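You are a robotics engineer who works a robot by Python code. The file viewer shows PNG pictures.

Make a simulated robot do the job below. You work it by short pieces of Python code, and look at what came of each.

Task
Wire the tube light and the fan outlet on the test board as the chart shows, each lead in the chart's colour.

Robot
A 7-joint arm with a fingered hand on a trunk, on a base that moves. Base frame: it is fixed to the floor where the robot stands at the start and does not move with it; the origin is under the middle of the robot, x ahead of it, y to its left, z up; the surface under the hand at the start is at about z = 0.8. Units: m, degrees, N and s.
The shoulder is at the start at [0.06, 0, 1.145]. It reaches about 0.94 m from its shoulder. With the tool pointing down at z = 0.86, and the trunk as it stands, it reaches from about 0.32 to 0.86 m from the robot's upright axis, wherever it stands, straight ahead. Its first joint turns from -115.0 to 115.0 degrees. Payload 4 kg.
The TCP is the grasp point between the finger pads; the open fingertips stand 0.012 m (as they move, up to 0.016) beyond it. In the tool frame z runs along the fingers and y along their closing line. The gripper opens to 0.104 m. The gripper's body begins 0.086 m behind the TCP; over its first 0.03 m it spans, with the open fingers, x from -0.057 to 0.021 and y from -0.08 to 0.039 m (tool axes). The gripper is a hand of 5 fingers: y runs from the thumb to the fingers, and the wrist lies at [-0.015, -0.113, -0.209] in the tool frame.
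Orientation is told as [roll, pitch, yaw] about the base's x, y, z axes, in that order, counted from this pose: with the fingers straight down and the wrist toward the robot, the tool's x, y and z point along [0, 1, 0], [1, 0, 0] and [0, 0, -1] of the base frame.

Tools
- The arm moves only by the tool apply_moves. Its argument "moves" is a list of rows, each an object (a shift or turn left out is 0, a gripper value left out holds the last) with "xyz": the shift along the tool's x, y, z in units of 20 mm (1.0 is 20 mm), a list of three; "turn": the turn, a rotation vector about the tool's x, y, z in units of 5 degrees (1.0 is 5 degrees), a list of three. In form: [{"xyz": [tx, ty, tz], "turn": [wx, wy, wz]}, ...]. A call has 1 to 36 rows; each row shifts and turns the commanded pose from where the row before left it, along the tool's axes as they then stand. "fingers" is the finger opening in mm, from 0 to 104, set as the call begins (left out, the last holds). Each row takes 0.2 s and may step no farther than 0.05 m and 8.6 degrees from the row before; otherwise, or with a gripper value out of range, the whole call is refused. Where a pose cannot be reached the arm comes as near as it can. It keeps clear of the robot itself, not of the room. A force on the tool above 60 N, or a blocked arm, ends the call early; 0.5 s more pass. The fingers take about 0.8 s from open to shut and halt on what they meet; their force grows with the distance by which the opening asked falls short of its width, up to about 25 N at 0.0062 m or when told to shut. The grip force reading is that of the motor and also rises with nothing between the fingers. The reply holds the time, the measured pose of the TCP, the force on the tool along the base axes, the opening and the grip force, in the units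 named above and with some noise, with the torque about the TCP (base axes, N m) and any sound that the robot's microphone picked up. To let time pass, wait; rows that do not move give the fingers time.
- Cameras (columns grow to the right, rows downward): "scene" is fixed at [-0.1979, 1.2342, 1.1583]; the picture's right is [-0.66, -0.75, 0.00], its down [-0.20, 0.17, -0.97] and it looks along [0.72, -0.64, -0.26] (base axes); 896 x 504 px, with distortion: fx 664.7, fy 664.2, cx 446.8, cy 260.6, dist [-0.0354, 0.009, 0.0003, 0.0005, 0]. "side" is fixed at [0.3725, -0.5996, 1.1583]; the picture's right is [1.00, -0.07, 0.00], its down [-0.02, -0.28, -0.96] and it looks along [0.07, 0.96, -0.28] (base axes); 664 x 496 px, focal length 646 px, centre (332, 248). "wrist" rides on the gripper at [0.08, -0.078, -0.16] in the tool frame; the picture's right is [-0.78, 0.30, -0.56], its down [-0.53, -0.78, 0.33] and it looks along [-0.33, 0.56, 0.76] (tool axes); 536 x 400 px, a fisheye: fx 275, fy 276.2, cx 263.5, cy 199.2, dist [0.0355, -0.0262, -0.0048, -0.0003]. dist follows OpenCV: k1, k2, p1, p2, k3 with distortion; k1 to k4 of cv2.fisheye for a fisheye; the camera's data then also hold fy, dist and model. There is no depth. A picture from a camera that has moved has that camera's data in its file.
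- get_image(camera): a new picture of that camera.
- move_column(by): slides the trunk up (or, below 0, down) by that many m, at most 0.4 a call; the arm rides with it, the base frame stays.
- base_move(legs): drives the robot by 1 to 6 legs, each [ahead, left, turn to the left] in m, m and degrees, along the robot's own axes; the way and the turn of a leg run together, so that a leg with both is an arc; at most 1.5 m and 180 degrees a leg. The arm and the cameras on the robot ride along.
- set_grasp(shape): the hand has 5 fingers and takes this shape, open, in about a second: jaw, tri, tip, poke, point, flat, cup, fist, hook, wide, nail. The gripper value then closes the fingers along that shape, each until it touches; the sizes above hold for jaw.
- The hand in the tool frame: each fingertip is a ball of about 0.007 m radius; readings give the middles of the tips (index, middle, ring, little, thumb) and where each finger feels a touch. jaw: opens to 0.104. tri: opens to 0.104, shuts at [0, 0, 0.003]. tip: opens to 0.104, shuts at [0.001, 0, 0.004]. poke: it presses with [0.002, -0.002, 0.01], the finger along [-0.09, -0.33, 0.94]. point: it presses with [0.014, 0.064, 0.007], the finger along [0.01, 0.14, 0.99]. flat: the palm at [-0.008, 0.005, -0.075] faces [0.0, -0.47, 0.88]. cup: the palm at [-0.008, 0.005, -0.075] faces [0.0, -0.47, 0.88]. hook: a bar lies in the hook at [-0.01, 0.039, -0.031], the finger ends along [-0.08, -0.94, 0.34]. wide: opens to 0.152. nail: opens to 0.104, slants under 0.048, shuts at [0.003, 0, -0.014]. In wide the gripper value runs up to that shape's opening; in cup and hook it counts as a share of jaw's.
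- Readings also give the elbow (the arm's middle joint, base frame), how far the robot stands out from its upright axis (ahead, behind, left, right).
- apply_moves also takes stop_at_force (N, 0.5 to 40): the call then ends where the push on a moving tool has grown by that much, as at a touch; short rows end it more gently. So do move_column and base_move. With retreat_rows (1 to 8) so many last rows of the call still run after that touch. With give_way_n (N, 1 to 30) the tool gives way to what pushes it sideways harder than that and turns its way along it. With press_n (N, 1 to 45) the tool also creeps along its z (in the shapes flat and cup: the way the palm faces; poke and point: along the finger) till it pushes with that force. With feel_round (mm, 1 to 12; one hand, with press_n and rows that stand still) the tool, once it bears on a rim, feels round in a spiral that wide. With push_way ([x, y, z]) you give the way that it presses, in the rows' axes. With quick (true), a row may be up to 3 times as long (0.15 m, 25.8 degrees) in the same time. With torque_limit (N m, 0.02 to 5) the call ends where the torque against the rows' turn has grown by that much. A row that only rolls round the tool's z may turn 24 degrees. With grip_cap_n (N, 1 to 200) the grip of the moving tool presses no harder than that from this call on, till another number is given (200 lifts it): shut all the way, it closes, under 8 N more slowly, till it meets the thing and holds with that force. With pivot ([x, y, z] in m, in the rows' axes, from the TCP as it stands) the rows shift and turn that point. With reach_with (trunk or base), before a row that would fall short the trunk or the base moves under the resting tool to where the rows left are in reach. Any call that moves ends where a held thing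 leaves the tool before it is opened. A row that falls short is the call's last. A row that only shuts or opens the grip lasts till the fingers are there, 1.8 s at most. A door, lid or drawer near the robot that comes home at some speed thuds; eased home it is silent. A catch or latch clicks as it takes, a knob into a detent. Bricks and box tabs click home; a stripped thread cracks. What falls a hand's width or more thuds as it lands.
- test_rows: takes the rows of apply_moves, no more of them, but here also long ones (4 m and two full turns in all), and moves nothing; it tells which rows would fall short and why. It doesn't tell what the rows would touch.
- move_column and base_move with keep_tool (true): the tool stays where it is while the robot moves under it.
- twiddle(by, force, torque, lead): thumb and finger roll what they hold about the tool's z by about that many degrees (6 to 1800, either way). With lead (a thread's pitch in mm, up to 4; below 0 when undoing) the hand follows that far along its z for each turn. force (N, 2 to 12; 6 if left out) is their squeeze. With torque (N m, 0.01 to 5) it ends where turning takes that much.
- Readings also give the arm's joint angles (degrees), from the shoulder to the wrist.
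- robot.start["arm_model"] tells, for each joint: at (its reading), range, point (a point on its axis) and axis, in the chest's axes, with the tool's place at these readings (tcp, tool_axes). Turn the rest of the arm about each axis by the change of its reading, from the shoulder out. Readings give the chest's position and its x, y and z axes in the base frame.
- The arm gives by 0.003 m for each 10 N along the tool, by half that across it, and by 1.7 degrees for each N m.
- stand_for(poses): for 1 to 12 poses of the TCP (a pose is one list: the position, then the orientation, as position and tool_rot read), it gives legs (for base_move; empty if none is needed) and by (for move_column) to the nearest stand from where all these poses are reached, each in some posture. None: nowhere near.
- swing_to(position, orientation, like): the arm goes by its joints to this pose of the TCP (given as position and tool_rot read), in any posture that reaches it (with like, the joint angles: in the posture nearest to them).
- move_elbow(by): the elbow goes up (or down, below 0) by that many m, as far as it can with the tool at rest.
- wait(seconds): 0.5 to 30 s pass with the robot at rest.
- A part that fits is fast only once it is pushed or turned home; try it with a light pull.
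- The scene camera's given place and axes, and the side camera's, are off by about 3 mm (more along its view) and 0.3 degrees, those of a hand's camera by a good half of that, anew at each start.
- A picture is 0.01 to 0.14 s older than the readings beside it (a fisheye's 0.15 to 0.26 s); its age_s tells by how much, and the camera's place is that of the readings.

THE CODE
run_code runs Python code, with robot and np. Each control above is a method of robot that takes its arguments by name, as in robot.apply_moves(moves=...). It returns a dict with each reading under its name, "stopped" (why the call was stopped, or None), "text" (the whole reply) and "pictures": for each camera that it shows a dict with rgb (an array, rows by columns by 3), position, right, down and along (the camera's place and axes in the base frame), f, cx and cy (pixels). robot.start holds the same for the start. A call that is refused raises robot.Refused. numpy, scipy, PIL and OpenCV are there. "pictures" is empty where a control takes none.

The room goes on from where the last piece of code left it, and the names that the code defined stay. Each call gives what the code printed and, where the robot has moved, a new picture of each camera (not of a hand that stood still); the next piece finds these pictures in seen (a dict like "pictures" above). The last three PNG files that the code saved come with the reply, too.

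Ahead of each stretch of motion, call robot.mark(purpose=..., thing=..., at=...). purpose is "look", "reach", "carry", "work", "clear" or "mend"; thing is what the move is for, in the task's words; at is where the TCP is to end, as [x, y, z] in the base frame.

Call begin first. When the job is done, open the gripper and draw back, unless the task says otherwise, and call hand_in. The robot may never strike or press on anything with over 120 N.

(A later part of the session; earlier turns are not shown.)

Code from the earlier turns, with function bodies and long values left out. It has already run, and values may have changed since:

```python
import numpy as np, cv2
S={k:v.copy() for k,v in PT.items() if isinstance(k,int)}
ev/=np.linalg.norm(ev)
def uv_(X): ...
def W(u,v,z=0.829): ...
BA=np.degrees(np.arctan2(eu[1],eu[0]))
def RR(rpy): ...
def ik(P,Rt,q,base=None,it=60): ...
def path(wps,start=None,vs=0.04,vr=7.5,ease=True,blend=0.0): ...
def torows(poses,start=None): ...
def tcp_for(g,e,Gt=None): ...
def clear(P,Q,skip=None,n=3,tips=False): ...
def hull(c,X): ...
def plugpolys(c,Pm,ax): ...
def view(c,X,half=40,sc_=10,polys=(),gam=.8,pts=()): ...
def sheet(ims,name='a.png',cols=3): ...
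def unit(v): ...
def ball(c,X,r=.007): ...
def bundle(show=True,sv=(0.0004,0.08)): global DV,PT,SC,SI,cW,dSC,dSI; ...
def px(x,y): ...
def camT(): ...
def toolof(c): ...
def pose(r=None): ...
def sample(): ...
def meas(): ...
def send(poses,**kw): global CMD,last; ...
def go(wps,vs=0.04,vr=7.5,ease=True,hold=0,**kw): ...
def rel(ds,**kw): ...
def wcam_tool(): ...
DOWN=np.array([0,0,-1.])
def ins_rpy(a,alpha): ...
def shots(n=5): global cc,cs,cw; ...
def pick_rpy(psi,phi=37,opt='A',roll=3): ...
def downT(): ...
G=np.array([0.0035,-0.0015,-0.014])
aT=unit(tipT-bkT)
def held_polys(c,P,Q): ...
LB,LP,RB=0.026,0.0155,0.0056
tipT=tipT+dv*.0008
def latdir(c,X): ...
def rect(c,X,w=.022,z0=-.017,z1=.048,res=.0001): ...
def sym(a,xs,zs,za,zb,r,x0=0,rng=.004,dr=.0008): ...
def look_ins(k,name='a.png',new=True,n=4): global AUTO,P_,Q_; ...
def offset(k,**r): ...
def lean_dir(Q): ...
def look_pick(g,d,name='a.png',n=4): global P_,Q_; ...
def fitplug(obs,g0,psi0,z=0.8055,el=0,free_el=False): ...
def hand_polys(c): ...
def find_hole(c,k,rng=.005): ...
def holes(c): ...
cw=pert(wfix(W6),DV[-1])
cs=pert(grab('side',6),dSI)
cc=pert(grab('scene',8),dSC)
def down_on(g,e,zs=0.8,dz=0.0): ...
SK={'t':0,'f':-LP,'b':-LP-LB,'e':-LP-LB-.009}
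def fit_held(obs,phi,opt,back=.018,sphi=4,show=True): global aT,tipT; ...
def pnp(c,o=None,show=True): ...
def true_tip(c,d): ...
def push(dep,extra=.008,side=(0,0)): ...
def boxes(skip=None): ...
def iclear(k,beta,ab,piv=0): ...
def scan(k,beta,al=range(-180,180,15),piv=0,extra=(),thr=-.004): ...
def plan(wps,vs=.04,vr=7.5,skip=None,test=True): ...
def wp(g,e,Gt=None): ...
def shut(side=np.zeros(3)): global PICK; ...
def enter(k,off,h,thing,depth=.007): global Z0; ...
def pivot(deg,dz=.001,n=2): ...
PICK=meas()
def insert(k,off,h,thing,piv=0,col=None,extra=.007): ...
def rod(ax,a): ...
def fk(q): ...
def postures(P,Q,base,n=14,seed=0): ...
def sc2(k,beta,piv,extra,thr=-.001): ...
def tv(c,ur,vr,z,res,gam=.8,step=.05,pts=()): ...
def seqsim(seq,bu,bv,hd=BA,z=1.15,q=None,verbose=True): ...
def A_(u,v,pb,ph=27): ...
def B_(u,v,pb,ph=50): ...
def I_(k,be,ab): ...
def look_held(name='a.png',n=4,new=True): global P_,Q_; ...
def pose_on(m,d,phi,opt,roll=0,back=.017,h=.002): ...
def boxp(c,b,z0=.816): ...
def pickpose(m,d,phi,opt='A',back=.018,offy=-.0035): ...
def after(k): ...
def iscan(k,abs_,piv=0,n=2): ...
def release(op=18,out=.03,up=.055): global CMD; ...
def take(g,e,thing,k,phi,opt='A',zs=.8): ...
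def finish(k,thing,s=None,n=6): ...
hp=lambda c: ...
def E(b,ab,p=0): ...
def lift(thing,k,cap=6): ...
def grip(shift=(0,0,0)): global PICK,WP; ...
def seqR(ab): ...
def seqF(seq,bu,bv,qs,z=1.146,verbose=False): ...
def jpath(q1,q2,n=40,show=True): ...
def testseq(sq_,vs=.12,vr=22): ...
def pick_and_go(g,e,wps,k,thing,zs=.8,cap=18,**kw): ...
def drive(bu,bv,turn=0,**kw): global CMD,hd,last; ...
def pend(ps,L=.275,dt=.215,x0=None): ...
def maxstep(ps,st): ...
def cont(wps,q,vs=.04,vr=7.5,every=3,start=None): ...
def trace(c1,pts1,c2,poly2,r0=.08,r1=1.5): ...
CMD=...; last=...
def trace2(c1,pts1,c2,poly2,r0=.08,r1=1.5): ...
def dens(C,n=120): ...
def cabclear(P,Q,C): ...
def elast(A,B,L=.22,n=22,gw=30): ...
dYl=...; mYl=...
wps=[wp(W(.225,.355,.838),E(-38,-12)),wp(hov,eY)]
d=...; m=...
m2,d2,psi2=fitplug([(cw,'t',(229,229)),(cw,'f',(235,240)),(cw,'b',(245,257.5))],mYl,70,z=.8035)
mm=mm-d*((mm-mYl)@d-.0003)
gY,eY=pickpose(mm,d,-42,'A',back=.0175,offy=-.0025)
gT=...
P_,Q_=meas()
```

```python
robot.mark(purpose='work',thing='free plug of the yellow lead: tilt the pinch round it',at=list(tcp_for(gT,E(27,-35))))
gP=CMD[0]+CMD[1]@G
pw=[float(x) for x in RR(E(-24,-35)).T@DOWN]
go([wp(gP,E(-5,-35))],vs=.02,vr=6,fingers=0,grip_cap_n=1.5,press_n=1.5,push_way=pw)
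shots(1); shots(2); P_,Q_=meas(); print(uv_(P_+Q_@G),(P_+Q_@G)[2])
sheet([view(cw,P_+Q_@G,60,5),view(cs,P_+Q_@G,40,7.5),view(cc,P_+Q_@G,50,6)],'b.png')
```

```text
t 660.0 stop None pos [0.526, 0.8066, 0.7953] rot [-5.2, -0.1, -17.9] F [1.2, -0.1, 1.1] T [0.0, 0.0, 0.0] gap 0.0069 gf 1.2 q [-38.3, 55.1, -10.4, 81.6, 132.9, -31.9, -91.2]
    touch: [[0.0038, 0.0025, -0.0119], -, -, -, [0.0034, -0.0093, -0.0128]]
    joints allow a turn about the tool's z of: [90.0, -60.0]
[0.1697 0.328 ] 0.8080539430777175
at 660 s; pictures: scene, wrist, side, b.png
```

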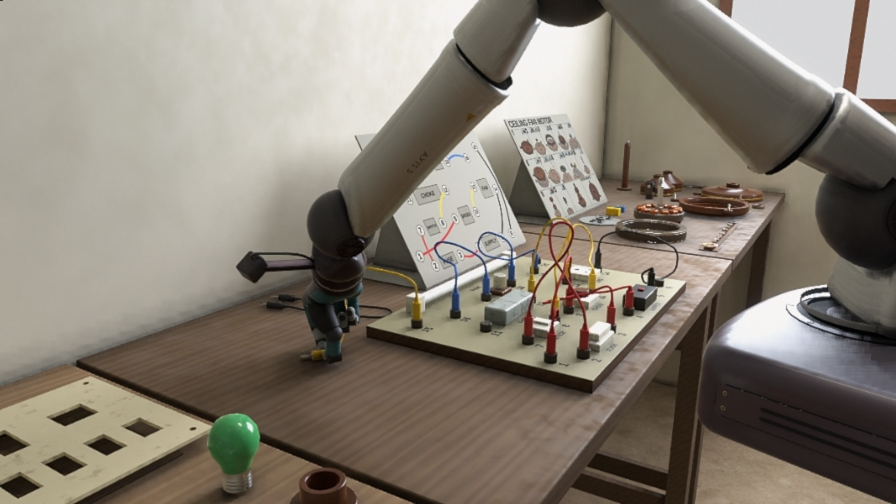

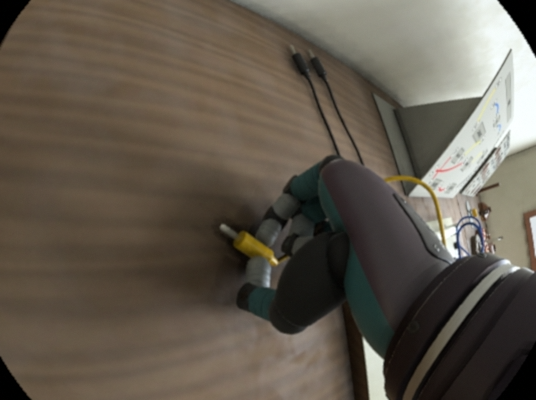

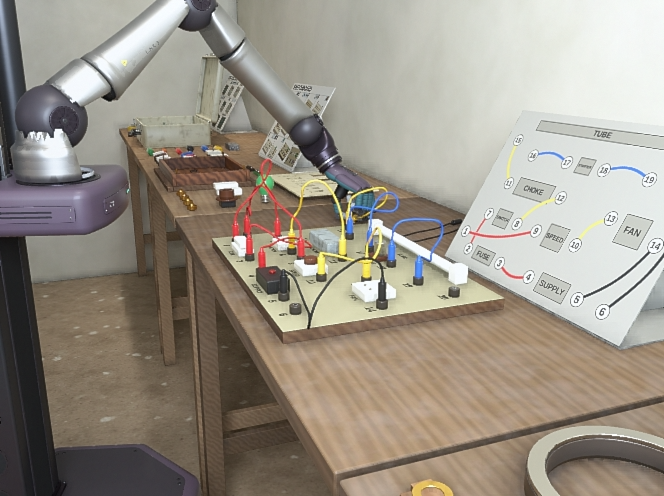

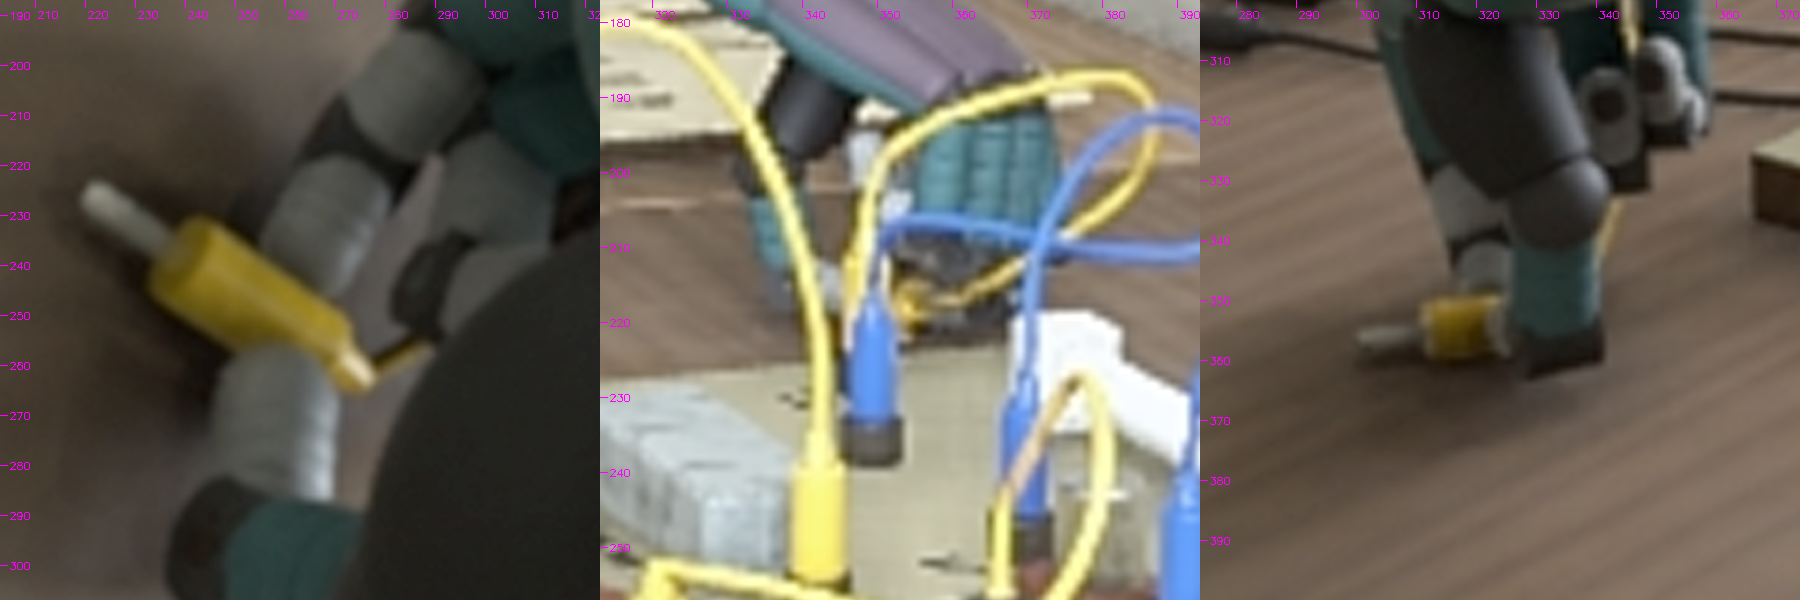

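```python
gP=CMD[0]+CMD[1]@G
pw=[float(x) for x in RR(E(12,-35)).T@DOWN]
go([wp(gP,E(28,-35))],vs=.02,vr=5.5,fingers=0,grip_cap_n=1.5,press_n=1.5,push_way=pw)
shots(1); shots(2); P_,Q_=meas(); print(uv_(P_+Q_@G),(P_+Q_@G)[2])
sheet([view(cw,P_+Q_@G,60,5),view(cs,P_+Q_@G,40,7.5),view(cc,P_+Q_@G,40,7.5)],'a.png')
```

```text
t 662.1 stop None pos [0.528, 0.8135, 0.794] rot [28.0, 0.1, -18.2] F [-0.5, 0.0, 1.6] T [-0.02, -0.04, -0.02] gap 0.0068 gf 1.1 q [-51.3, 59.8, -38.7, 98.1, 140.6, 20.0, -66.6]
    touch: [[0.0024, 0.003, -0.0102], -, -, -, [0.002, -0.01, -0.0129]]
    joints allow a turn about the tool's z of: [310.0, -170.0]
[0.1699 0.3273] 0.8081513275277252
at 662 s; pictures: scene, wrist, side, a.png
```

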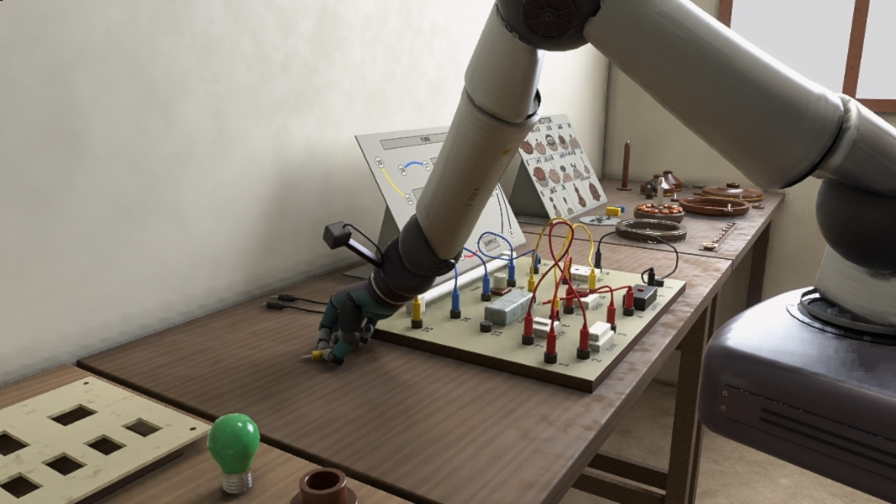

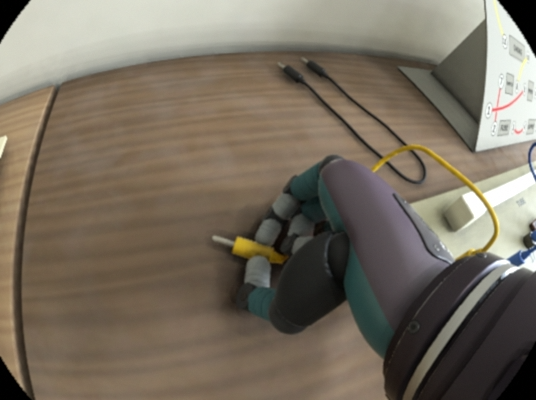

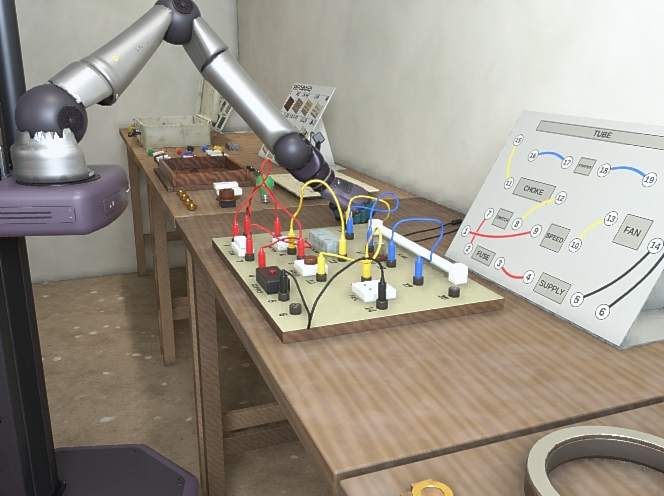

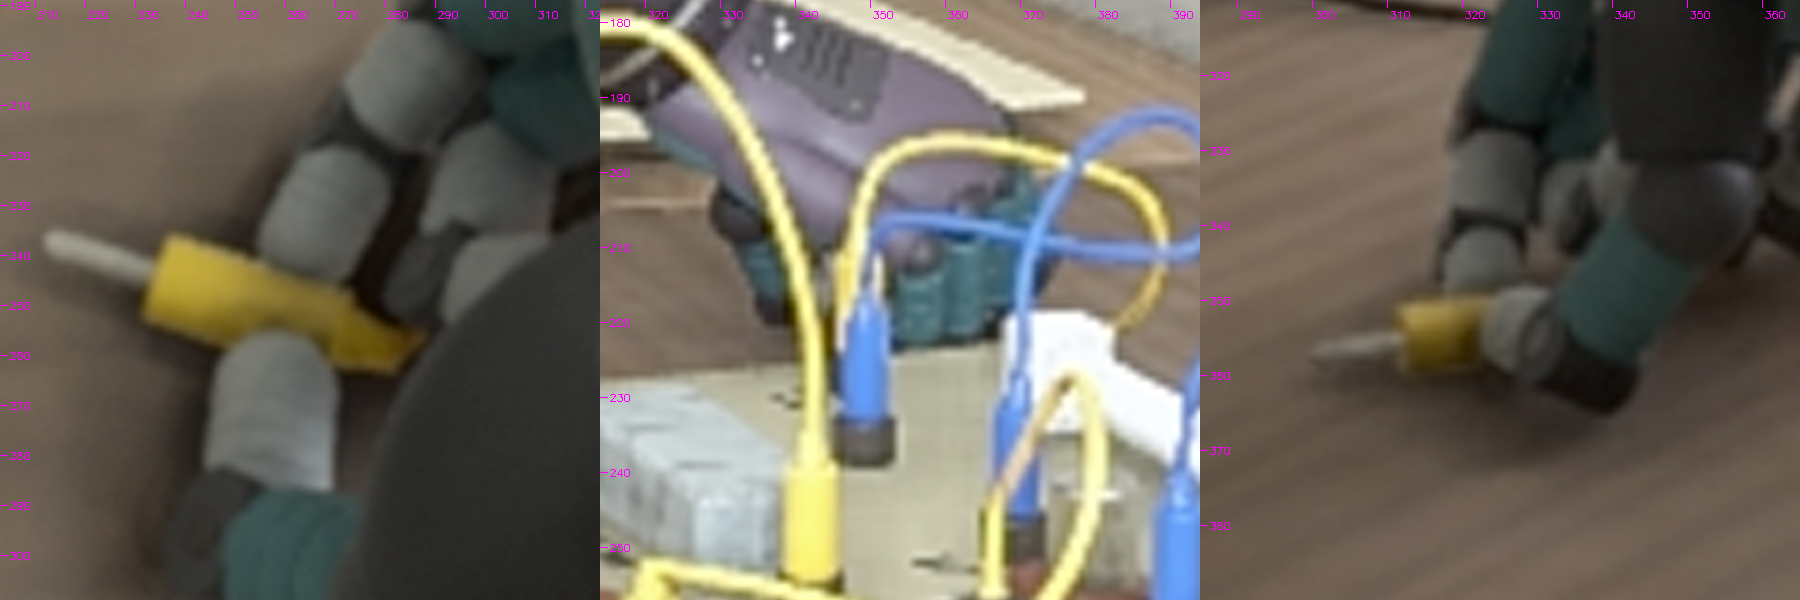

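```python
print(SK)
fit_held([('w','t',(212,237)),('w','f',(234.3,244.7)),('w','b',(272,254.5)),(cc,'t',(300,356.8)),(cc,'f',(312,355.3))],27,'A',back=.018,sphi=4)
print(tipT,aT)
iscan(11,[-20,-10,0,10,20])
```

```text
{'t': 0, 'f': -0.0155, 'b': -0.041499999999999995, 'e': -0.050499999999999996}
phi 25.7 yaw -4.2 h,y,back,kin mm [ 3.  -1.8 18.8 -0.1 -0.1 -0.1] res [ 0.7  0.7  0.2 -1.1 -0.7  0.2  0.6  0.2 -0.6 -0.2]
[ 0.0331 -0.0058  0.0035] [ 0.8988 -0.0738  0.4321]
-20 [-64.3  -4.2  -3.2] [(0.0062, 'itip', 'choke'), (0.0144, 'cam', 'table')] early [(0.0139, 'itip', 'choke')]
-10 [-64.3  -4.2   6.8] [(0.0094, 'itip', 'choke'), (0.0144, 'cam', 'table')] early [(0.0161, 'itip', 'choke')]
0 [-64.3  -4.2  16.8] [(0.0121, 'ttip', 'choke'), (0.0144, 'cam', 'table')] early [(0.0169, 'ttip', 'choke')]
10 [-64.3  -4.2  26.8] [(0.0097, 'ttip', 'choke'), (0.0131, 'thIP-thMCP1', 'p7')] early [(0.0131, 'thIP-thMCP1', 'p7')]
20 [-64.3  -4.2  36.8] [(0.0046, 'thMCP', 'p7'), (0.0067, 'ttip-thIP0', 'choke')] early [(0.0057, 'thMCP', 'p7')]
at 662 s; pictures: none, as the robot has not moved
```

```python
eI=ins_rpy(aT,-2+BA)
wps=[wp(W(.155,.335,.86),E(10,-31)),wp(W(.10,.31,.895),E(-28,-18,-1.5)),wp(W(.04,.23,.895),E(-56,-6,-3.5)),wp(S[11]+[0,0,.024]+ev*.006,eI,tipT),wp(S[11]+[0,0,.010],eI,tipT)]
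st=(CMD[0]+[0,0,.034],CMD[1])
ps=path(wps,start=st,vs=.03,vr=7)
q=np.array(last['joint angles'])
for i,(P,Q) in enumerate(ps):
    q,er,pts=ik(P,Q,q); T=P+Q@tipT
    print(i,q.round(0),'%.3f'%er,clear(P,Q,11,1),'tip',np.round(uv_(T),3),T[2].round(3))
print(robot.test_rows(moves=torows([st]+ps,start=tuple(CMD))[:36])['text'].split('\nfingertips')[0])
```

```text
0 [-48.  52. -33.  98. 129.  11. -64.] 0.000 [(0.0359, 'litPIP', 'board')] tip [0.183 0.359] 0.842
1 [-41.  47. -20.  97. 118.  -2. -64.] 0.000 [(0.0447, 'ttip', 'table')] tip [0.177 0.362] 0.845
2 [-33.  44.  -7.  95. 117. -14. -73.] 0.000 [(0.0509, 'ttip', 'table')] tip [0.17  0.364] 0.847
3 [-30.  43.  -1.  93. 119. -23. -82.] 0.000 [(0.0573, 'ttip', 'table')] tip [0.163 0.365] 0.85
4 [-30.  43.   1.  92. 120. -30. -88.] 0.000 [(0.0644, 'ttip', 'table')] tip [0.153 0.363] 0.854
5 [-31.  42.   2.  92. 120. -35. -93.] 0.000 [(0.0715, 'ttip', 'table')] tip [0.143 0.359] 0.858
6 [-32.  41.   2.  92. 119. -40. -97.] 0.000 [(0.078, 'ttip', 'table')] tip [0.132 0.352] 0.862
7 [ -34.   41.    2.   92.  118.  -44. -100.] 0.000 [(0.0833, 'ttip', 'table')] tip [0.12  0.343] 0.864
8 [ -36.   41.    1.   94.  116.  -47. -102.] 0.000 [(0.0867, 'ttip', 'table')] tip [0.108 0.333] 0.866
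9 [ -38.   41.   -0.   95.  113.  -50. -103.] 0.000 [(0.0872, 'ringPIP', 'p15')] tip [0.096 0.322] 0.865
10 [ -40.   41.   -2.   98.  109.  -52. -103.] 0.000 [(0.0775, 'idxDIP', 'p15')] tip [0.083 0.307] 0.864
11 [ -42.   41.   -4.  101.  104.  -53. -102.] 0.000 [(0.065, 'idxDIP', 'p15')] tip [0.068 0.288] 0.863
12 [ -44.   41.   -6.  105.   99.  -55. -100.] 0.000 [(0.0518, 'idxDIP', 'p15')] tip [0.054 0.265] 0.862
13 [-45.  41.  -9. 110.  93. -56. -97.] 0.000 [(0.042, 'idxDIP', 'p15')] tip [0.04  0.238] 0.861
14 [-45.  42. -11. 114.  86. -57. -93.] 0.000 [(0.0398, 'idxDIP-idxPIP0', 'p15')] tip [0.03  0.209] 0.859
15 [-45.  44. -14. 117.  80. -57. -89.] 0.000 [(0.0352, 'thIP', 'p7')] tip [0.02  0.181] 0.855
16 [-44.  45. -15. 118.  76. -57. -85.] 0.000 [(0.0257, 'thIP', 'p7')] tip [0.016 0.165] 0.846
17 [-44.  47. -15. 118.  76. -57. -84.] 0.000 [(0.0228, 'thIP-thMCP0', 'p7')] tip [0.017 0.163] 0.838
every row is in reach
at 662 s; pictures: scene, wrist, side
```

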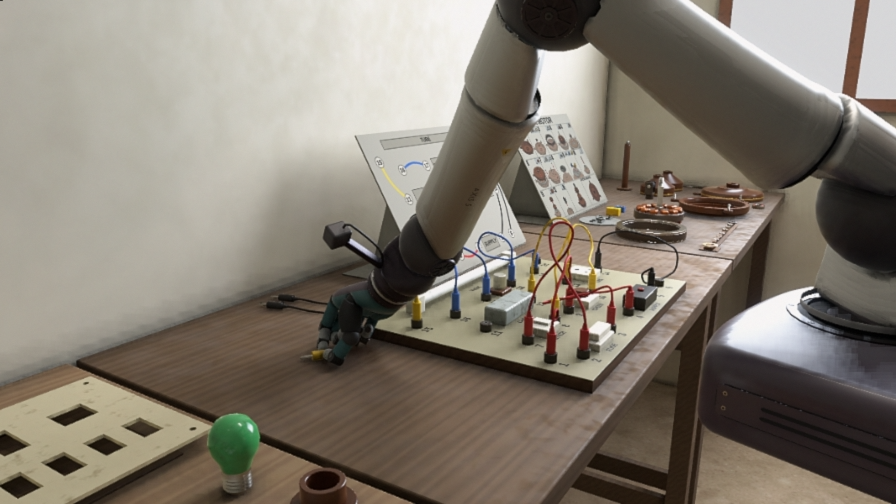

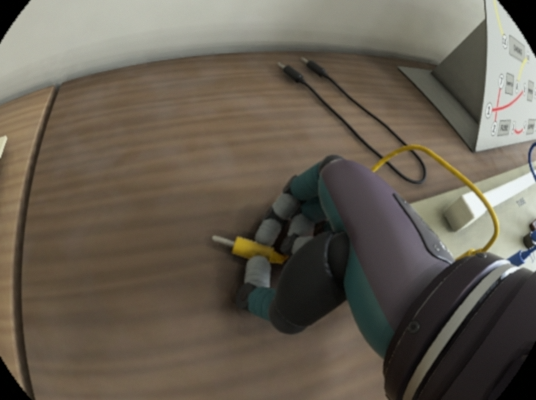

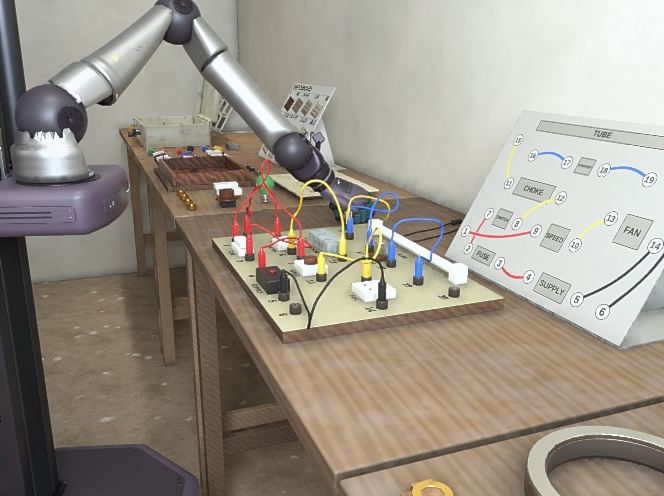

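```python
robot.mark(purpose='carry',thing='yellow plug to socket 11',at=list(S[11]+[0,0,.016]))
rel([[0,0,0]]*2,press_n=2.5,push_way=downT(),fingers=0,grip_cap_n=5)
lift('yellow plug to socket 11',11,cap=18)
if last['finger_gap']>.003:
    go(wps,vs=.03,vr=7); shots(1); look_ins(11,'b.png',n=2)
```

```text
t 662.7 stop None pos [0.5279, 0.8135, 0.7937] rot [28.0, 0.1, -18.2] F [-1.3, -0.9, 2.3] T [-0.06, 0.0, 0.03] gap 0.0063 gf 2.9 q [-51.3, 59.8, -38.7, 98.1, 140.7, 20.0, -66.6]
    mean force: [-0.51, 0.1, 1.46]
    touch: [[0.0034, 0.0016, -0.0124], -, -, -, [0.0019, -0.0088, -0.0143]]
    joints allow a turn about the tool's z of: [310.0, -170.0]
t 663.8 stop None pos [0.5281, 0.8128, 0.8135] rot [28.0, 0.1, -18.2] F [0.7, -0.1, -1.2] T [0.0, -0.02, 0.0] gap 0.0058 gf 3.0 q [-50.6, 56.4, -37.8, 98.8, 137.5, 18.2, -65.7]
    touch: [[0.0033, 0.0023, -0.0118], -, -, -, [0.003, -0.0093, -0.0137]]
    joints allow a turn about the tool's z of: [310.0, -170.0]
    off cmd mm [-0.4 -0.6 -0.1] deg [-0.01  0.   -0.02]
t 664.9 stop None pos [0.5276, 0.8142, 0.8301] rot [28.1, 0.2, -18.2] F [-0.2, 0.4, -0.3] T [-0.05, 0.02, 0.04] gap 0.0019 gf 8.1 q [-49.8, 53.5, -36.4, 99.2, 134.3, 16.3, -64.7]
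    touch: [[0.005, 0.0023, -0.0105], -, -, -, [0.0046, -0.0092, -0.0098]]
    joints allow a turn about the tool's z of: [310.0, -170.0]
    off cmd mm [-0.2  0.8 -0.3] deg [0.07 0.08 0.04]
at 665 s; pictures: scene, wrist, side
```

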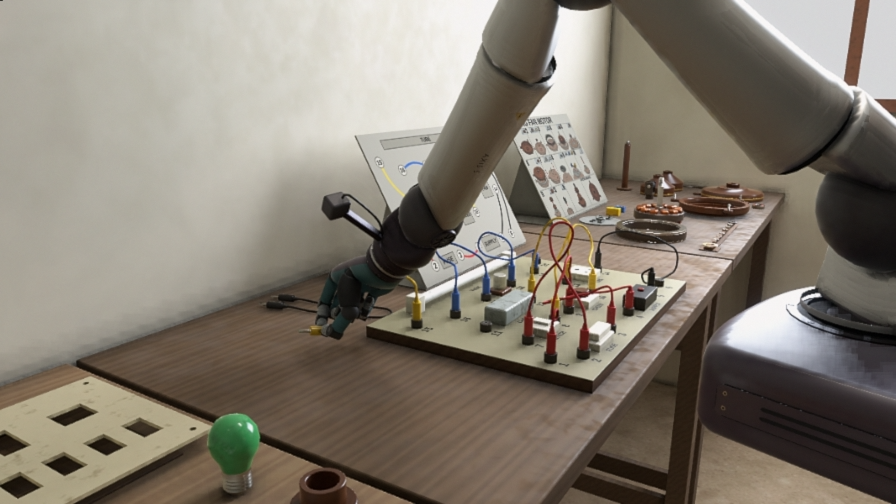

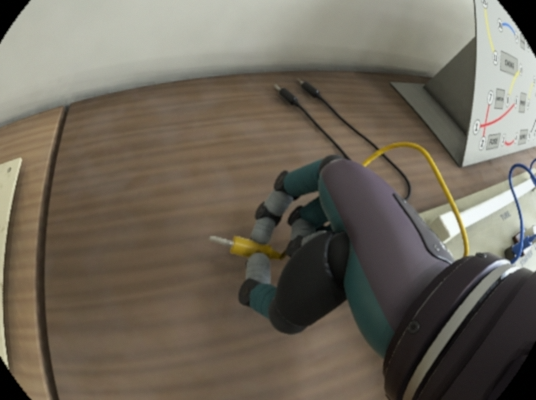

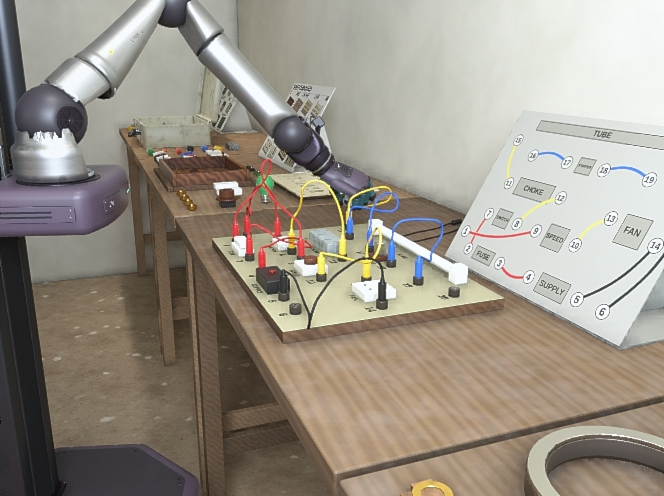

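```python
shots(1); P_,Q_=meas()
sheet([view(cw,P_+Q_@G,55,6,plugpolys(cw,P_+Q_@(tipT-aT*(LP+LB/2)),Q_@aT)),view(cc,P_+Q_@G,30,11,plugpolys(cc,P_+Q_@(tipT-aT*(LP+LB/2)),Q_@aT))],'a.png')
print(last['fingertips'])
```

```text
[[0.0068, 0.0077, -0.0114], [-0.0079, -0.0026, -0.0587], [-0.0244, -0.0045, -0.0653], [-0.0372, -0.0059, -0.0702], [0.0019, -0.0151, -0.0139]]
at 665 s; pictures: a.png
```

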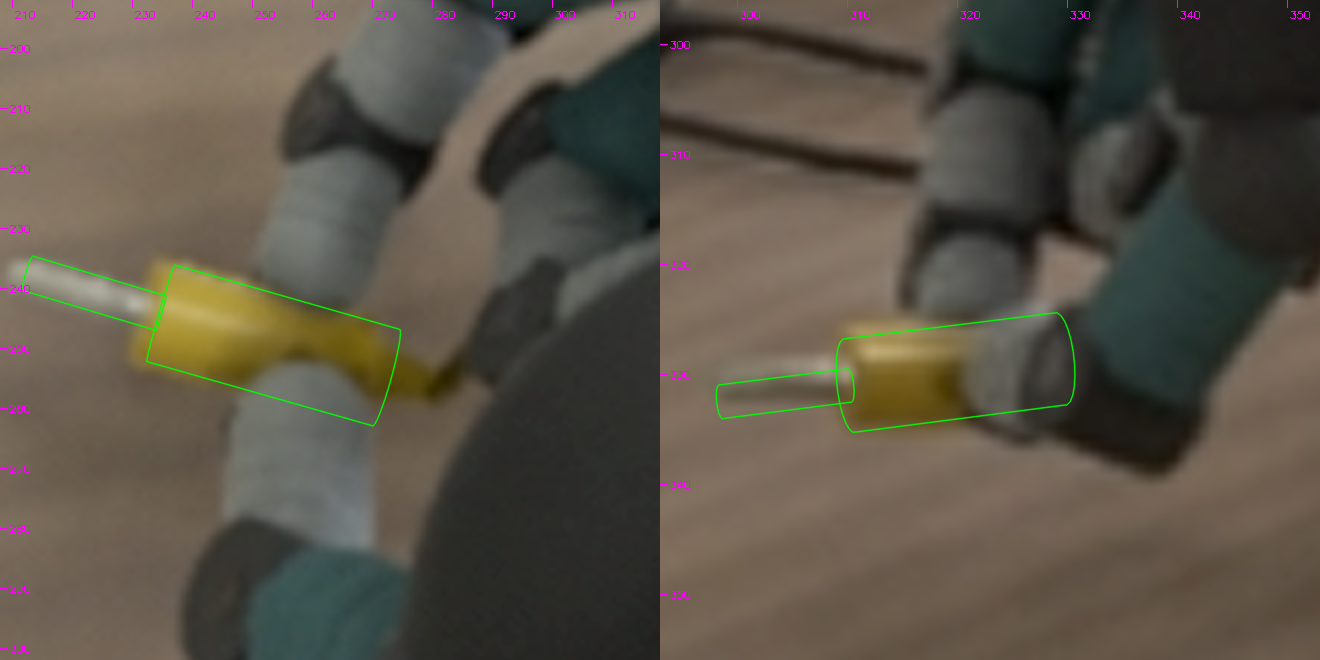

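```python
fit_held([('w','t',(209.3,237)),('w','f',(231.7,244.2)),('w','b',(269,254)),(cc,'t',(299,331)),(cc,'f',(310,330))],26,'A',back=.02,sphi=3)
eI=ins_rpy(aT,-2+BA); print(eI)
wps=[wp(W(.155,.335,.86),E(10,-31)),wp(W(.10,.31,.895),E(-28,-18,-1.5)),wp(W(.04,.23,.897),E(-56,-6,-3.5)),wp(S[11]+[0,0,.024]+ev*.006,eI,tipT),wp(S[11]+[0,0,.010],eI,tipT)]
go(wps,vs=.03,vr=7); shots(1); look_ins(11,'b.png',n=2)
```

```text
phi 23.2 yaw -5.8 h,y,back,kin mm [ 2.9 -2.  20.4 -0.5 -1.5  0.7] res [ 0.4  0.4  0.1 -0.8  0.1  0.1 -1.   0.3  0.5  0. ]
[-66.7916  -5.8262  14.81  ]
t 669.2 stop None pos [0.4322, 0.5999, 0.8708] rot [-66.7, -6.1, 14.6] F [0.2, 0.1, -0.2] T [0.02, 0.01, -0.03] gap 0.0015 gf 7.9 q [-45.5, 48.8, -15.9, 117.7, 75.9, -59.8, -81.9]
    touch: [[0.0034, 0.002, -0.0114], -, -, -, [0.0028, -0.0078, -0.0116]]
    joints allow a turn about the tool's z of: [320.0, -50.0]
    off cmd mm [-0.8  0.4 -1.6] deg [ 0.13 -0.2  -0.23]
w socket 0.1  body 0.1 (pred 0.3)  pin 2.1 (pred 0.2) l [-0.79 -0.61]
s socket -0.7  body 1.7 (pred -0.7)  pin 3.2 (pred -0.7) l [ 1.   -0.05]
c socket -2.0  body -1.0 (pred 0.1)  pin -2.0 (pred 0.1) l [-0.71 -0.71]
pred tip-socket mm [-0.6  0.5  8.4] axis [ 0.004  0.002 -1.   ]
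at 669 s; pictures: scene, wrist, side, b.png
```

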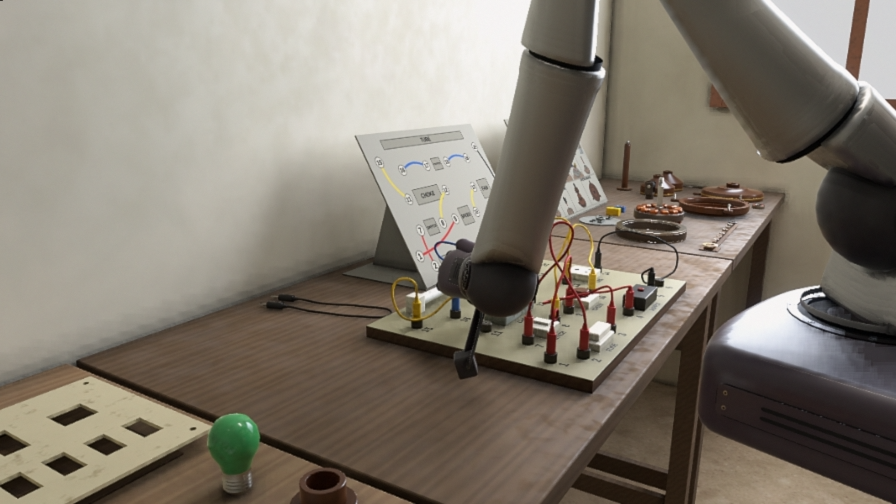

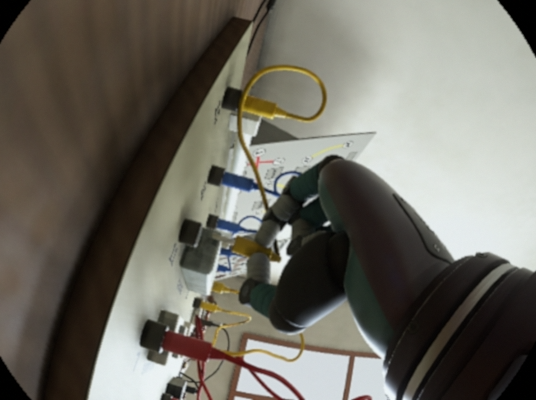

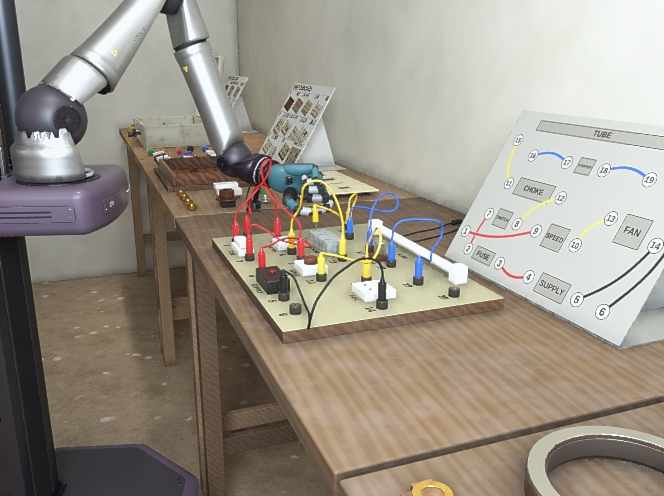

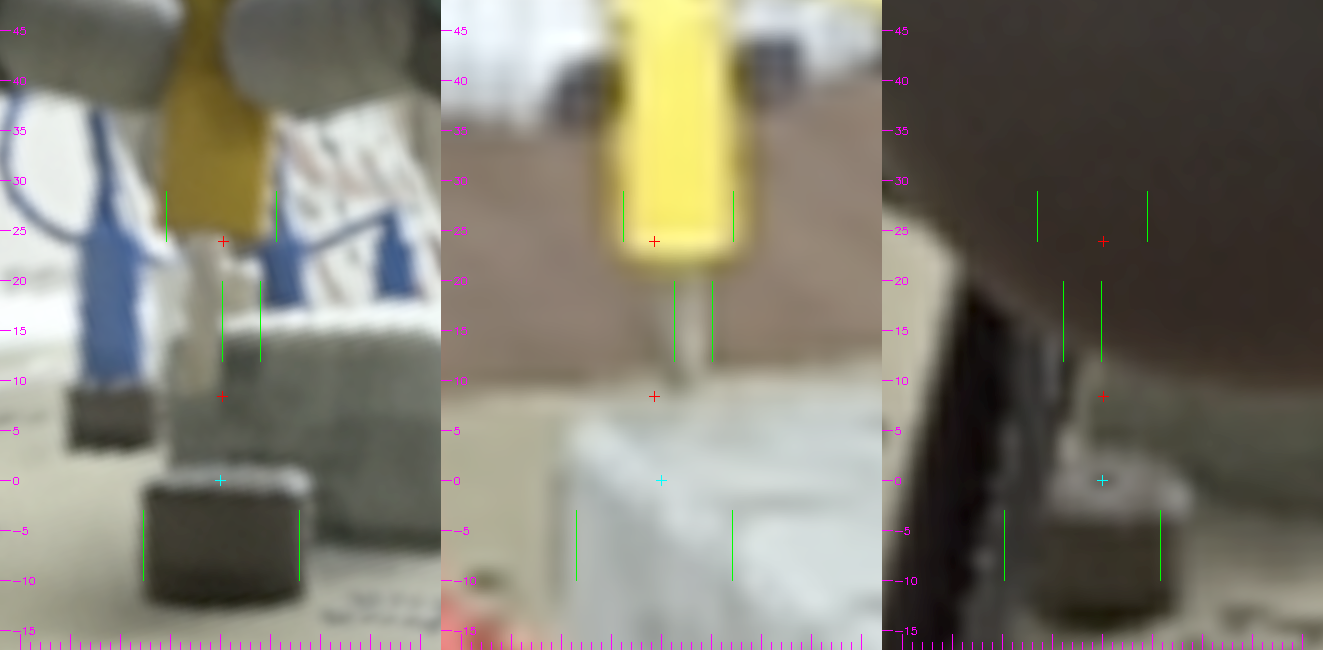

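```python
shots(4); P_,Q_=meas(); mm=P_+Q_@(tipT-aT*(LP+LB/2))
sheet([view(cw,P_+Q_@(tipT-aT*.012),50,9,gam=.6),view(cw,P_+Q_@(tipT-aT*.012),50,9,plugpolys(cw,mm,Q_@aT),gam=.6),view(cs,mm,18,25,plugpolys(cs,mm,Q_@aT))],'a.png')
print(np.array(cw['position']),uv_(np.array(cw['position'])))
```

```text
[0.3143 0.7568 0.851 ] [-0.0488  0.3366]
at 669 s; pictures: none, as the robot has not moved
```

```python
sheet([view(cw,P_+Q_@(tipT-aT*.012),50,9,gam=.6),view(cw,P_+Q_@(tipT-aT*.012),50,9,plugpolys(cw,mm,Q_@aT),gam=.6)],'a.png')
sheet([view(cs,mm,18,20),view(cs,mm,18,20,plugpolys(cs,mm,Q_@aT))],'b.png')
```

```text
at 669 s; pictures: a.png, b.png
```

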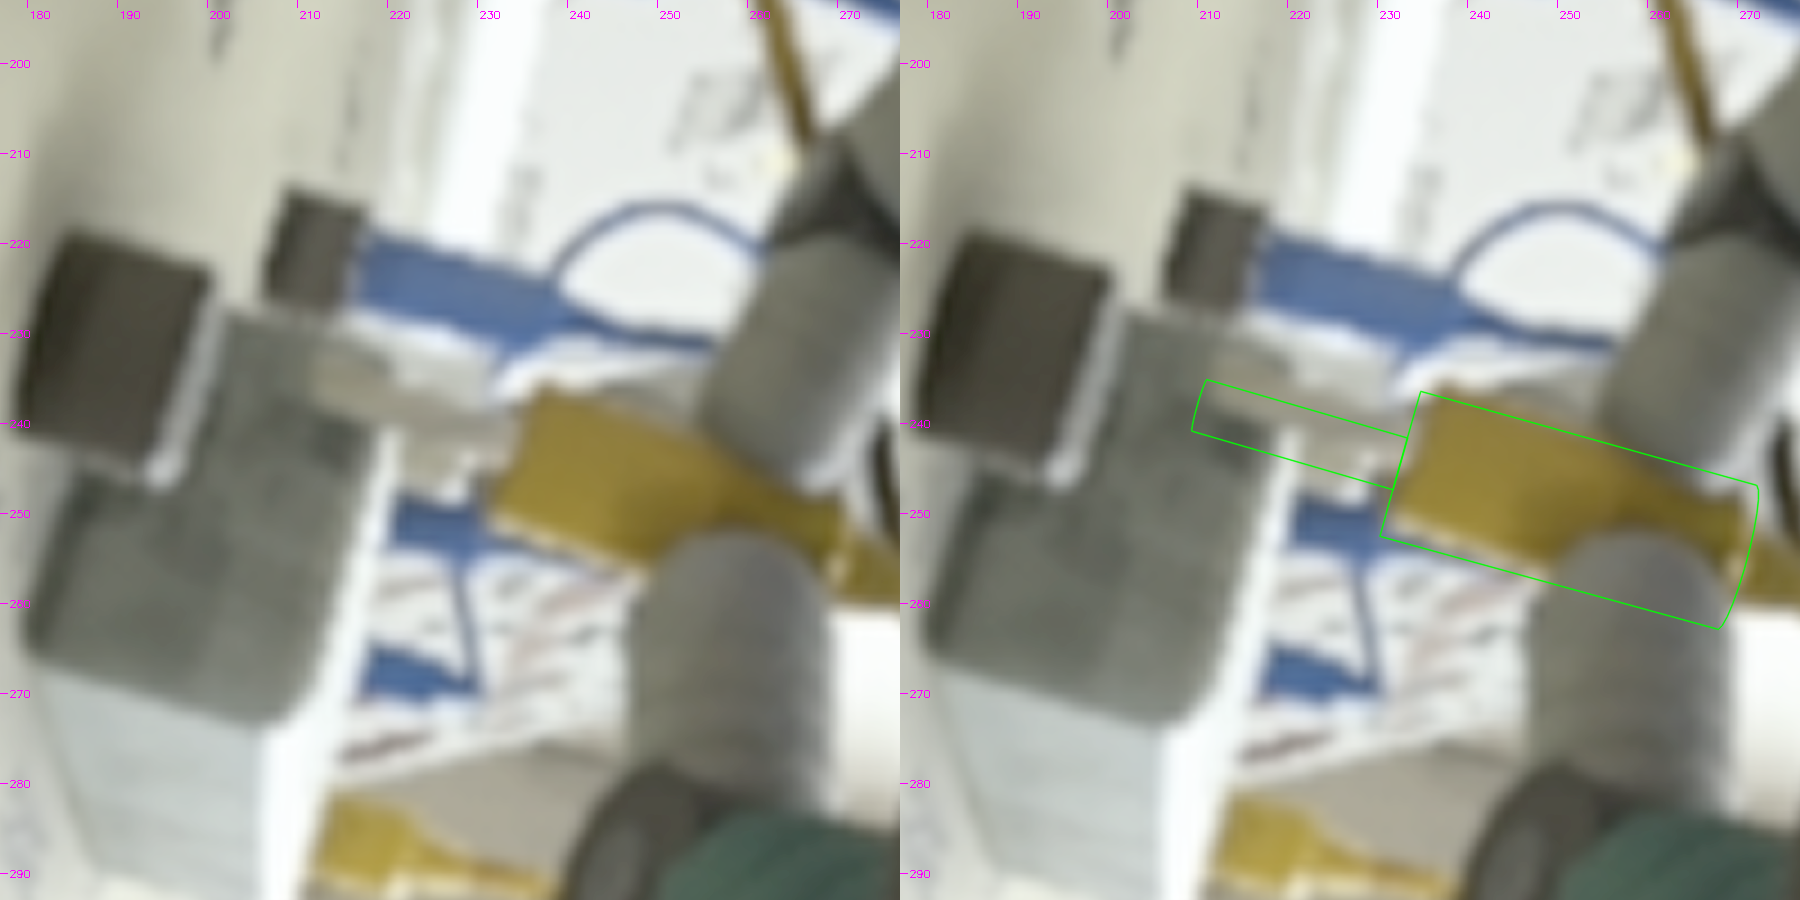

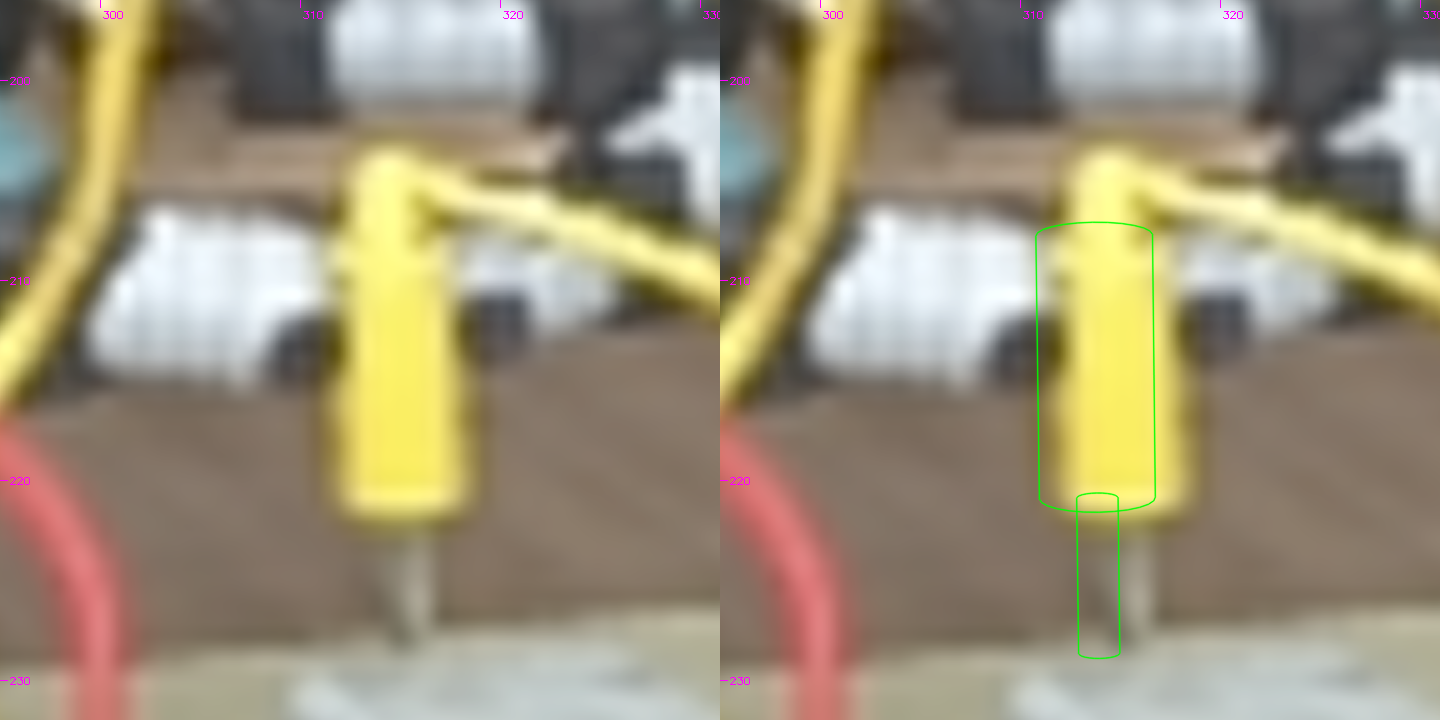

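```python
off=offset(11,w=-2.9,s=1.8)
robot.mark(purpose='work',thing='yellow plug into socket 11',at=list(S[11]+[0,0,.016]))
ok=insert(11,off,.009,'yellow',extra=.008); after(11)
```

```text
offset mm [1.89 2.2 ] resid [ 0.06 -0.01  0.38  0.25]
t 670.9 stop stopped in row 6: the force on the tool changed by as much as was asked; the commanded pose now lies on the row's line, as far along as the tool got pos [0.4317, 0.5971, 0.8626] rot [-66.6, -5.9, 14.4] F [-0.6, 0.5, 0.6] T [0.01, -0.01, -0.01] gap 0.0011 gf 10.8 q [-45.2, 50.1, -15.8, 117.6, 75.3, -60.0, -80.3]
    touch: [[0.0039, 0.0015, -0.0092], -, -, -, [0.0024, -0.0079, -0.0116]]
    joints allow a turn about the tool's z of: [320.0, -50.0]
    stopped in row 6: the force on the tool changed by as much as was asked; the commanded pose now lies on the row's line, as far along as the tool got
depth mm -0.7
NOT home
: 0.0011
grasp_force: 10.8
shape: nail
fingertips: [[0.0035, 0.0064, -0.0123], [-0.0079, -0.0026, -0.0587], [-0.0244, -0.0045, -0.0653], [-0.0367, -0.0048, -0.0703], [0.0022, -0.0137, -0.015]]
touch: [[0.0039, 0.0015, -0.0092], -, -, -, [0.0024, -0.0079, -0.0116]]
at 671 s; pictures: scene, wrist, side, a.png
```

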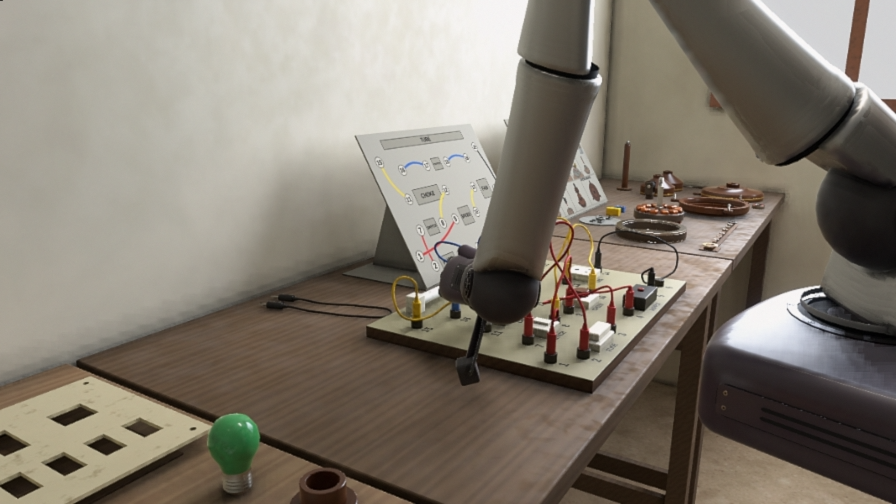

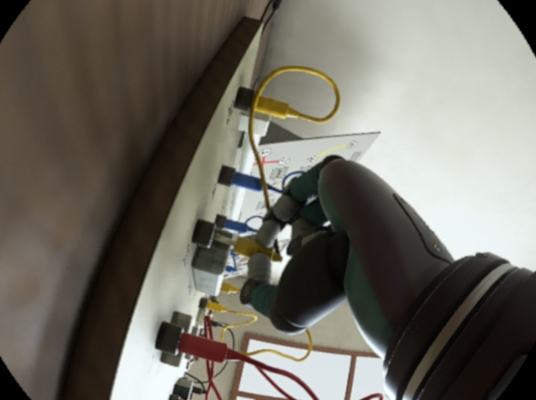

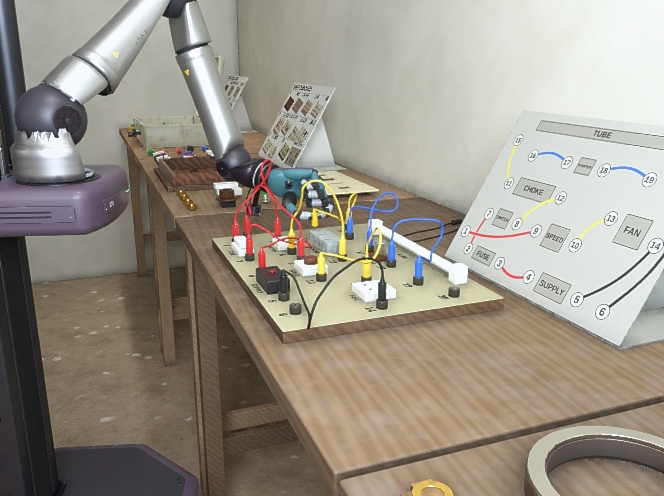

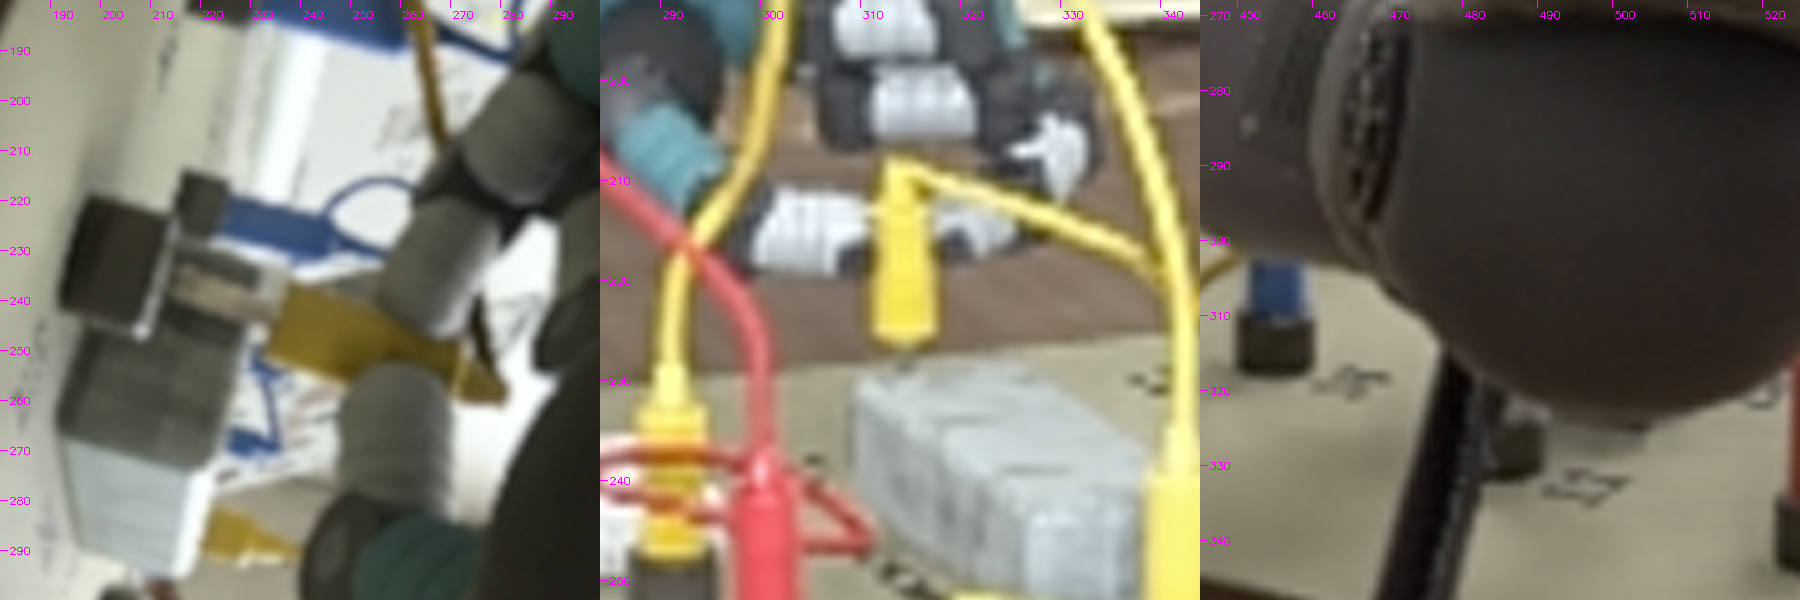

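```python
look_ins(11,'b.png',n=4)
for k_ in (16,17,12,8): 
    a,xs,zs=rect(cs,S[k_]); print(k_,'side socket %.1f'%(1000*sym(a,xs,zs,-.009,-.005,.0078)),'plug %.1f'%(1000*sym(a,xs,zs,.004,.02,.0055)))
```

```text
w socket 2.0  body 3.0 (pred 3.4)  pin 2.6 (pred 3.3) l [-0.78 -0.62]
s socket -0.8  body 0.4 (pred -2.1)  pin -6.0 (pred -2.1) l [ 1.   -0.05]
c socket 0.1  body 6.0 (pred 3.4)  pin -0.6 (pred 3.4) l [-0.71 -0.71]
pred tip-socket mm [-2.2 -2.6  0.2] axis [ 0.002  0.003 -1.   ]
16 side socket -0.1 plug -0.6
17 side socket 0.5 plug -0.8
12 side socket -0.2 plug -0.4
8 side socket 0.3 plug 0.1
at 671 s; pictures: b.png
```

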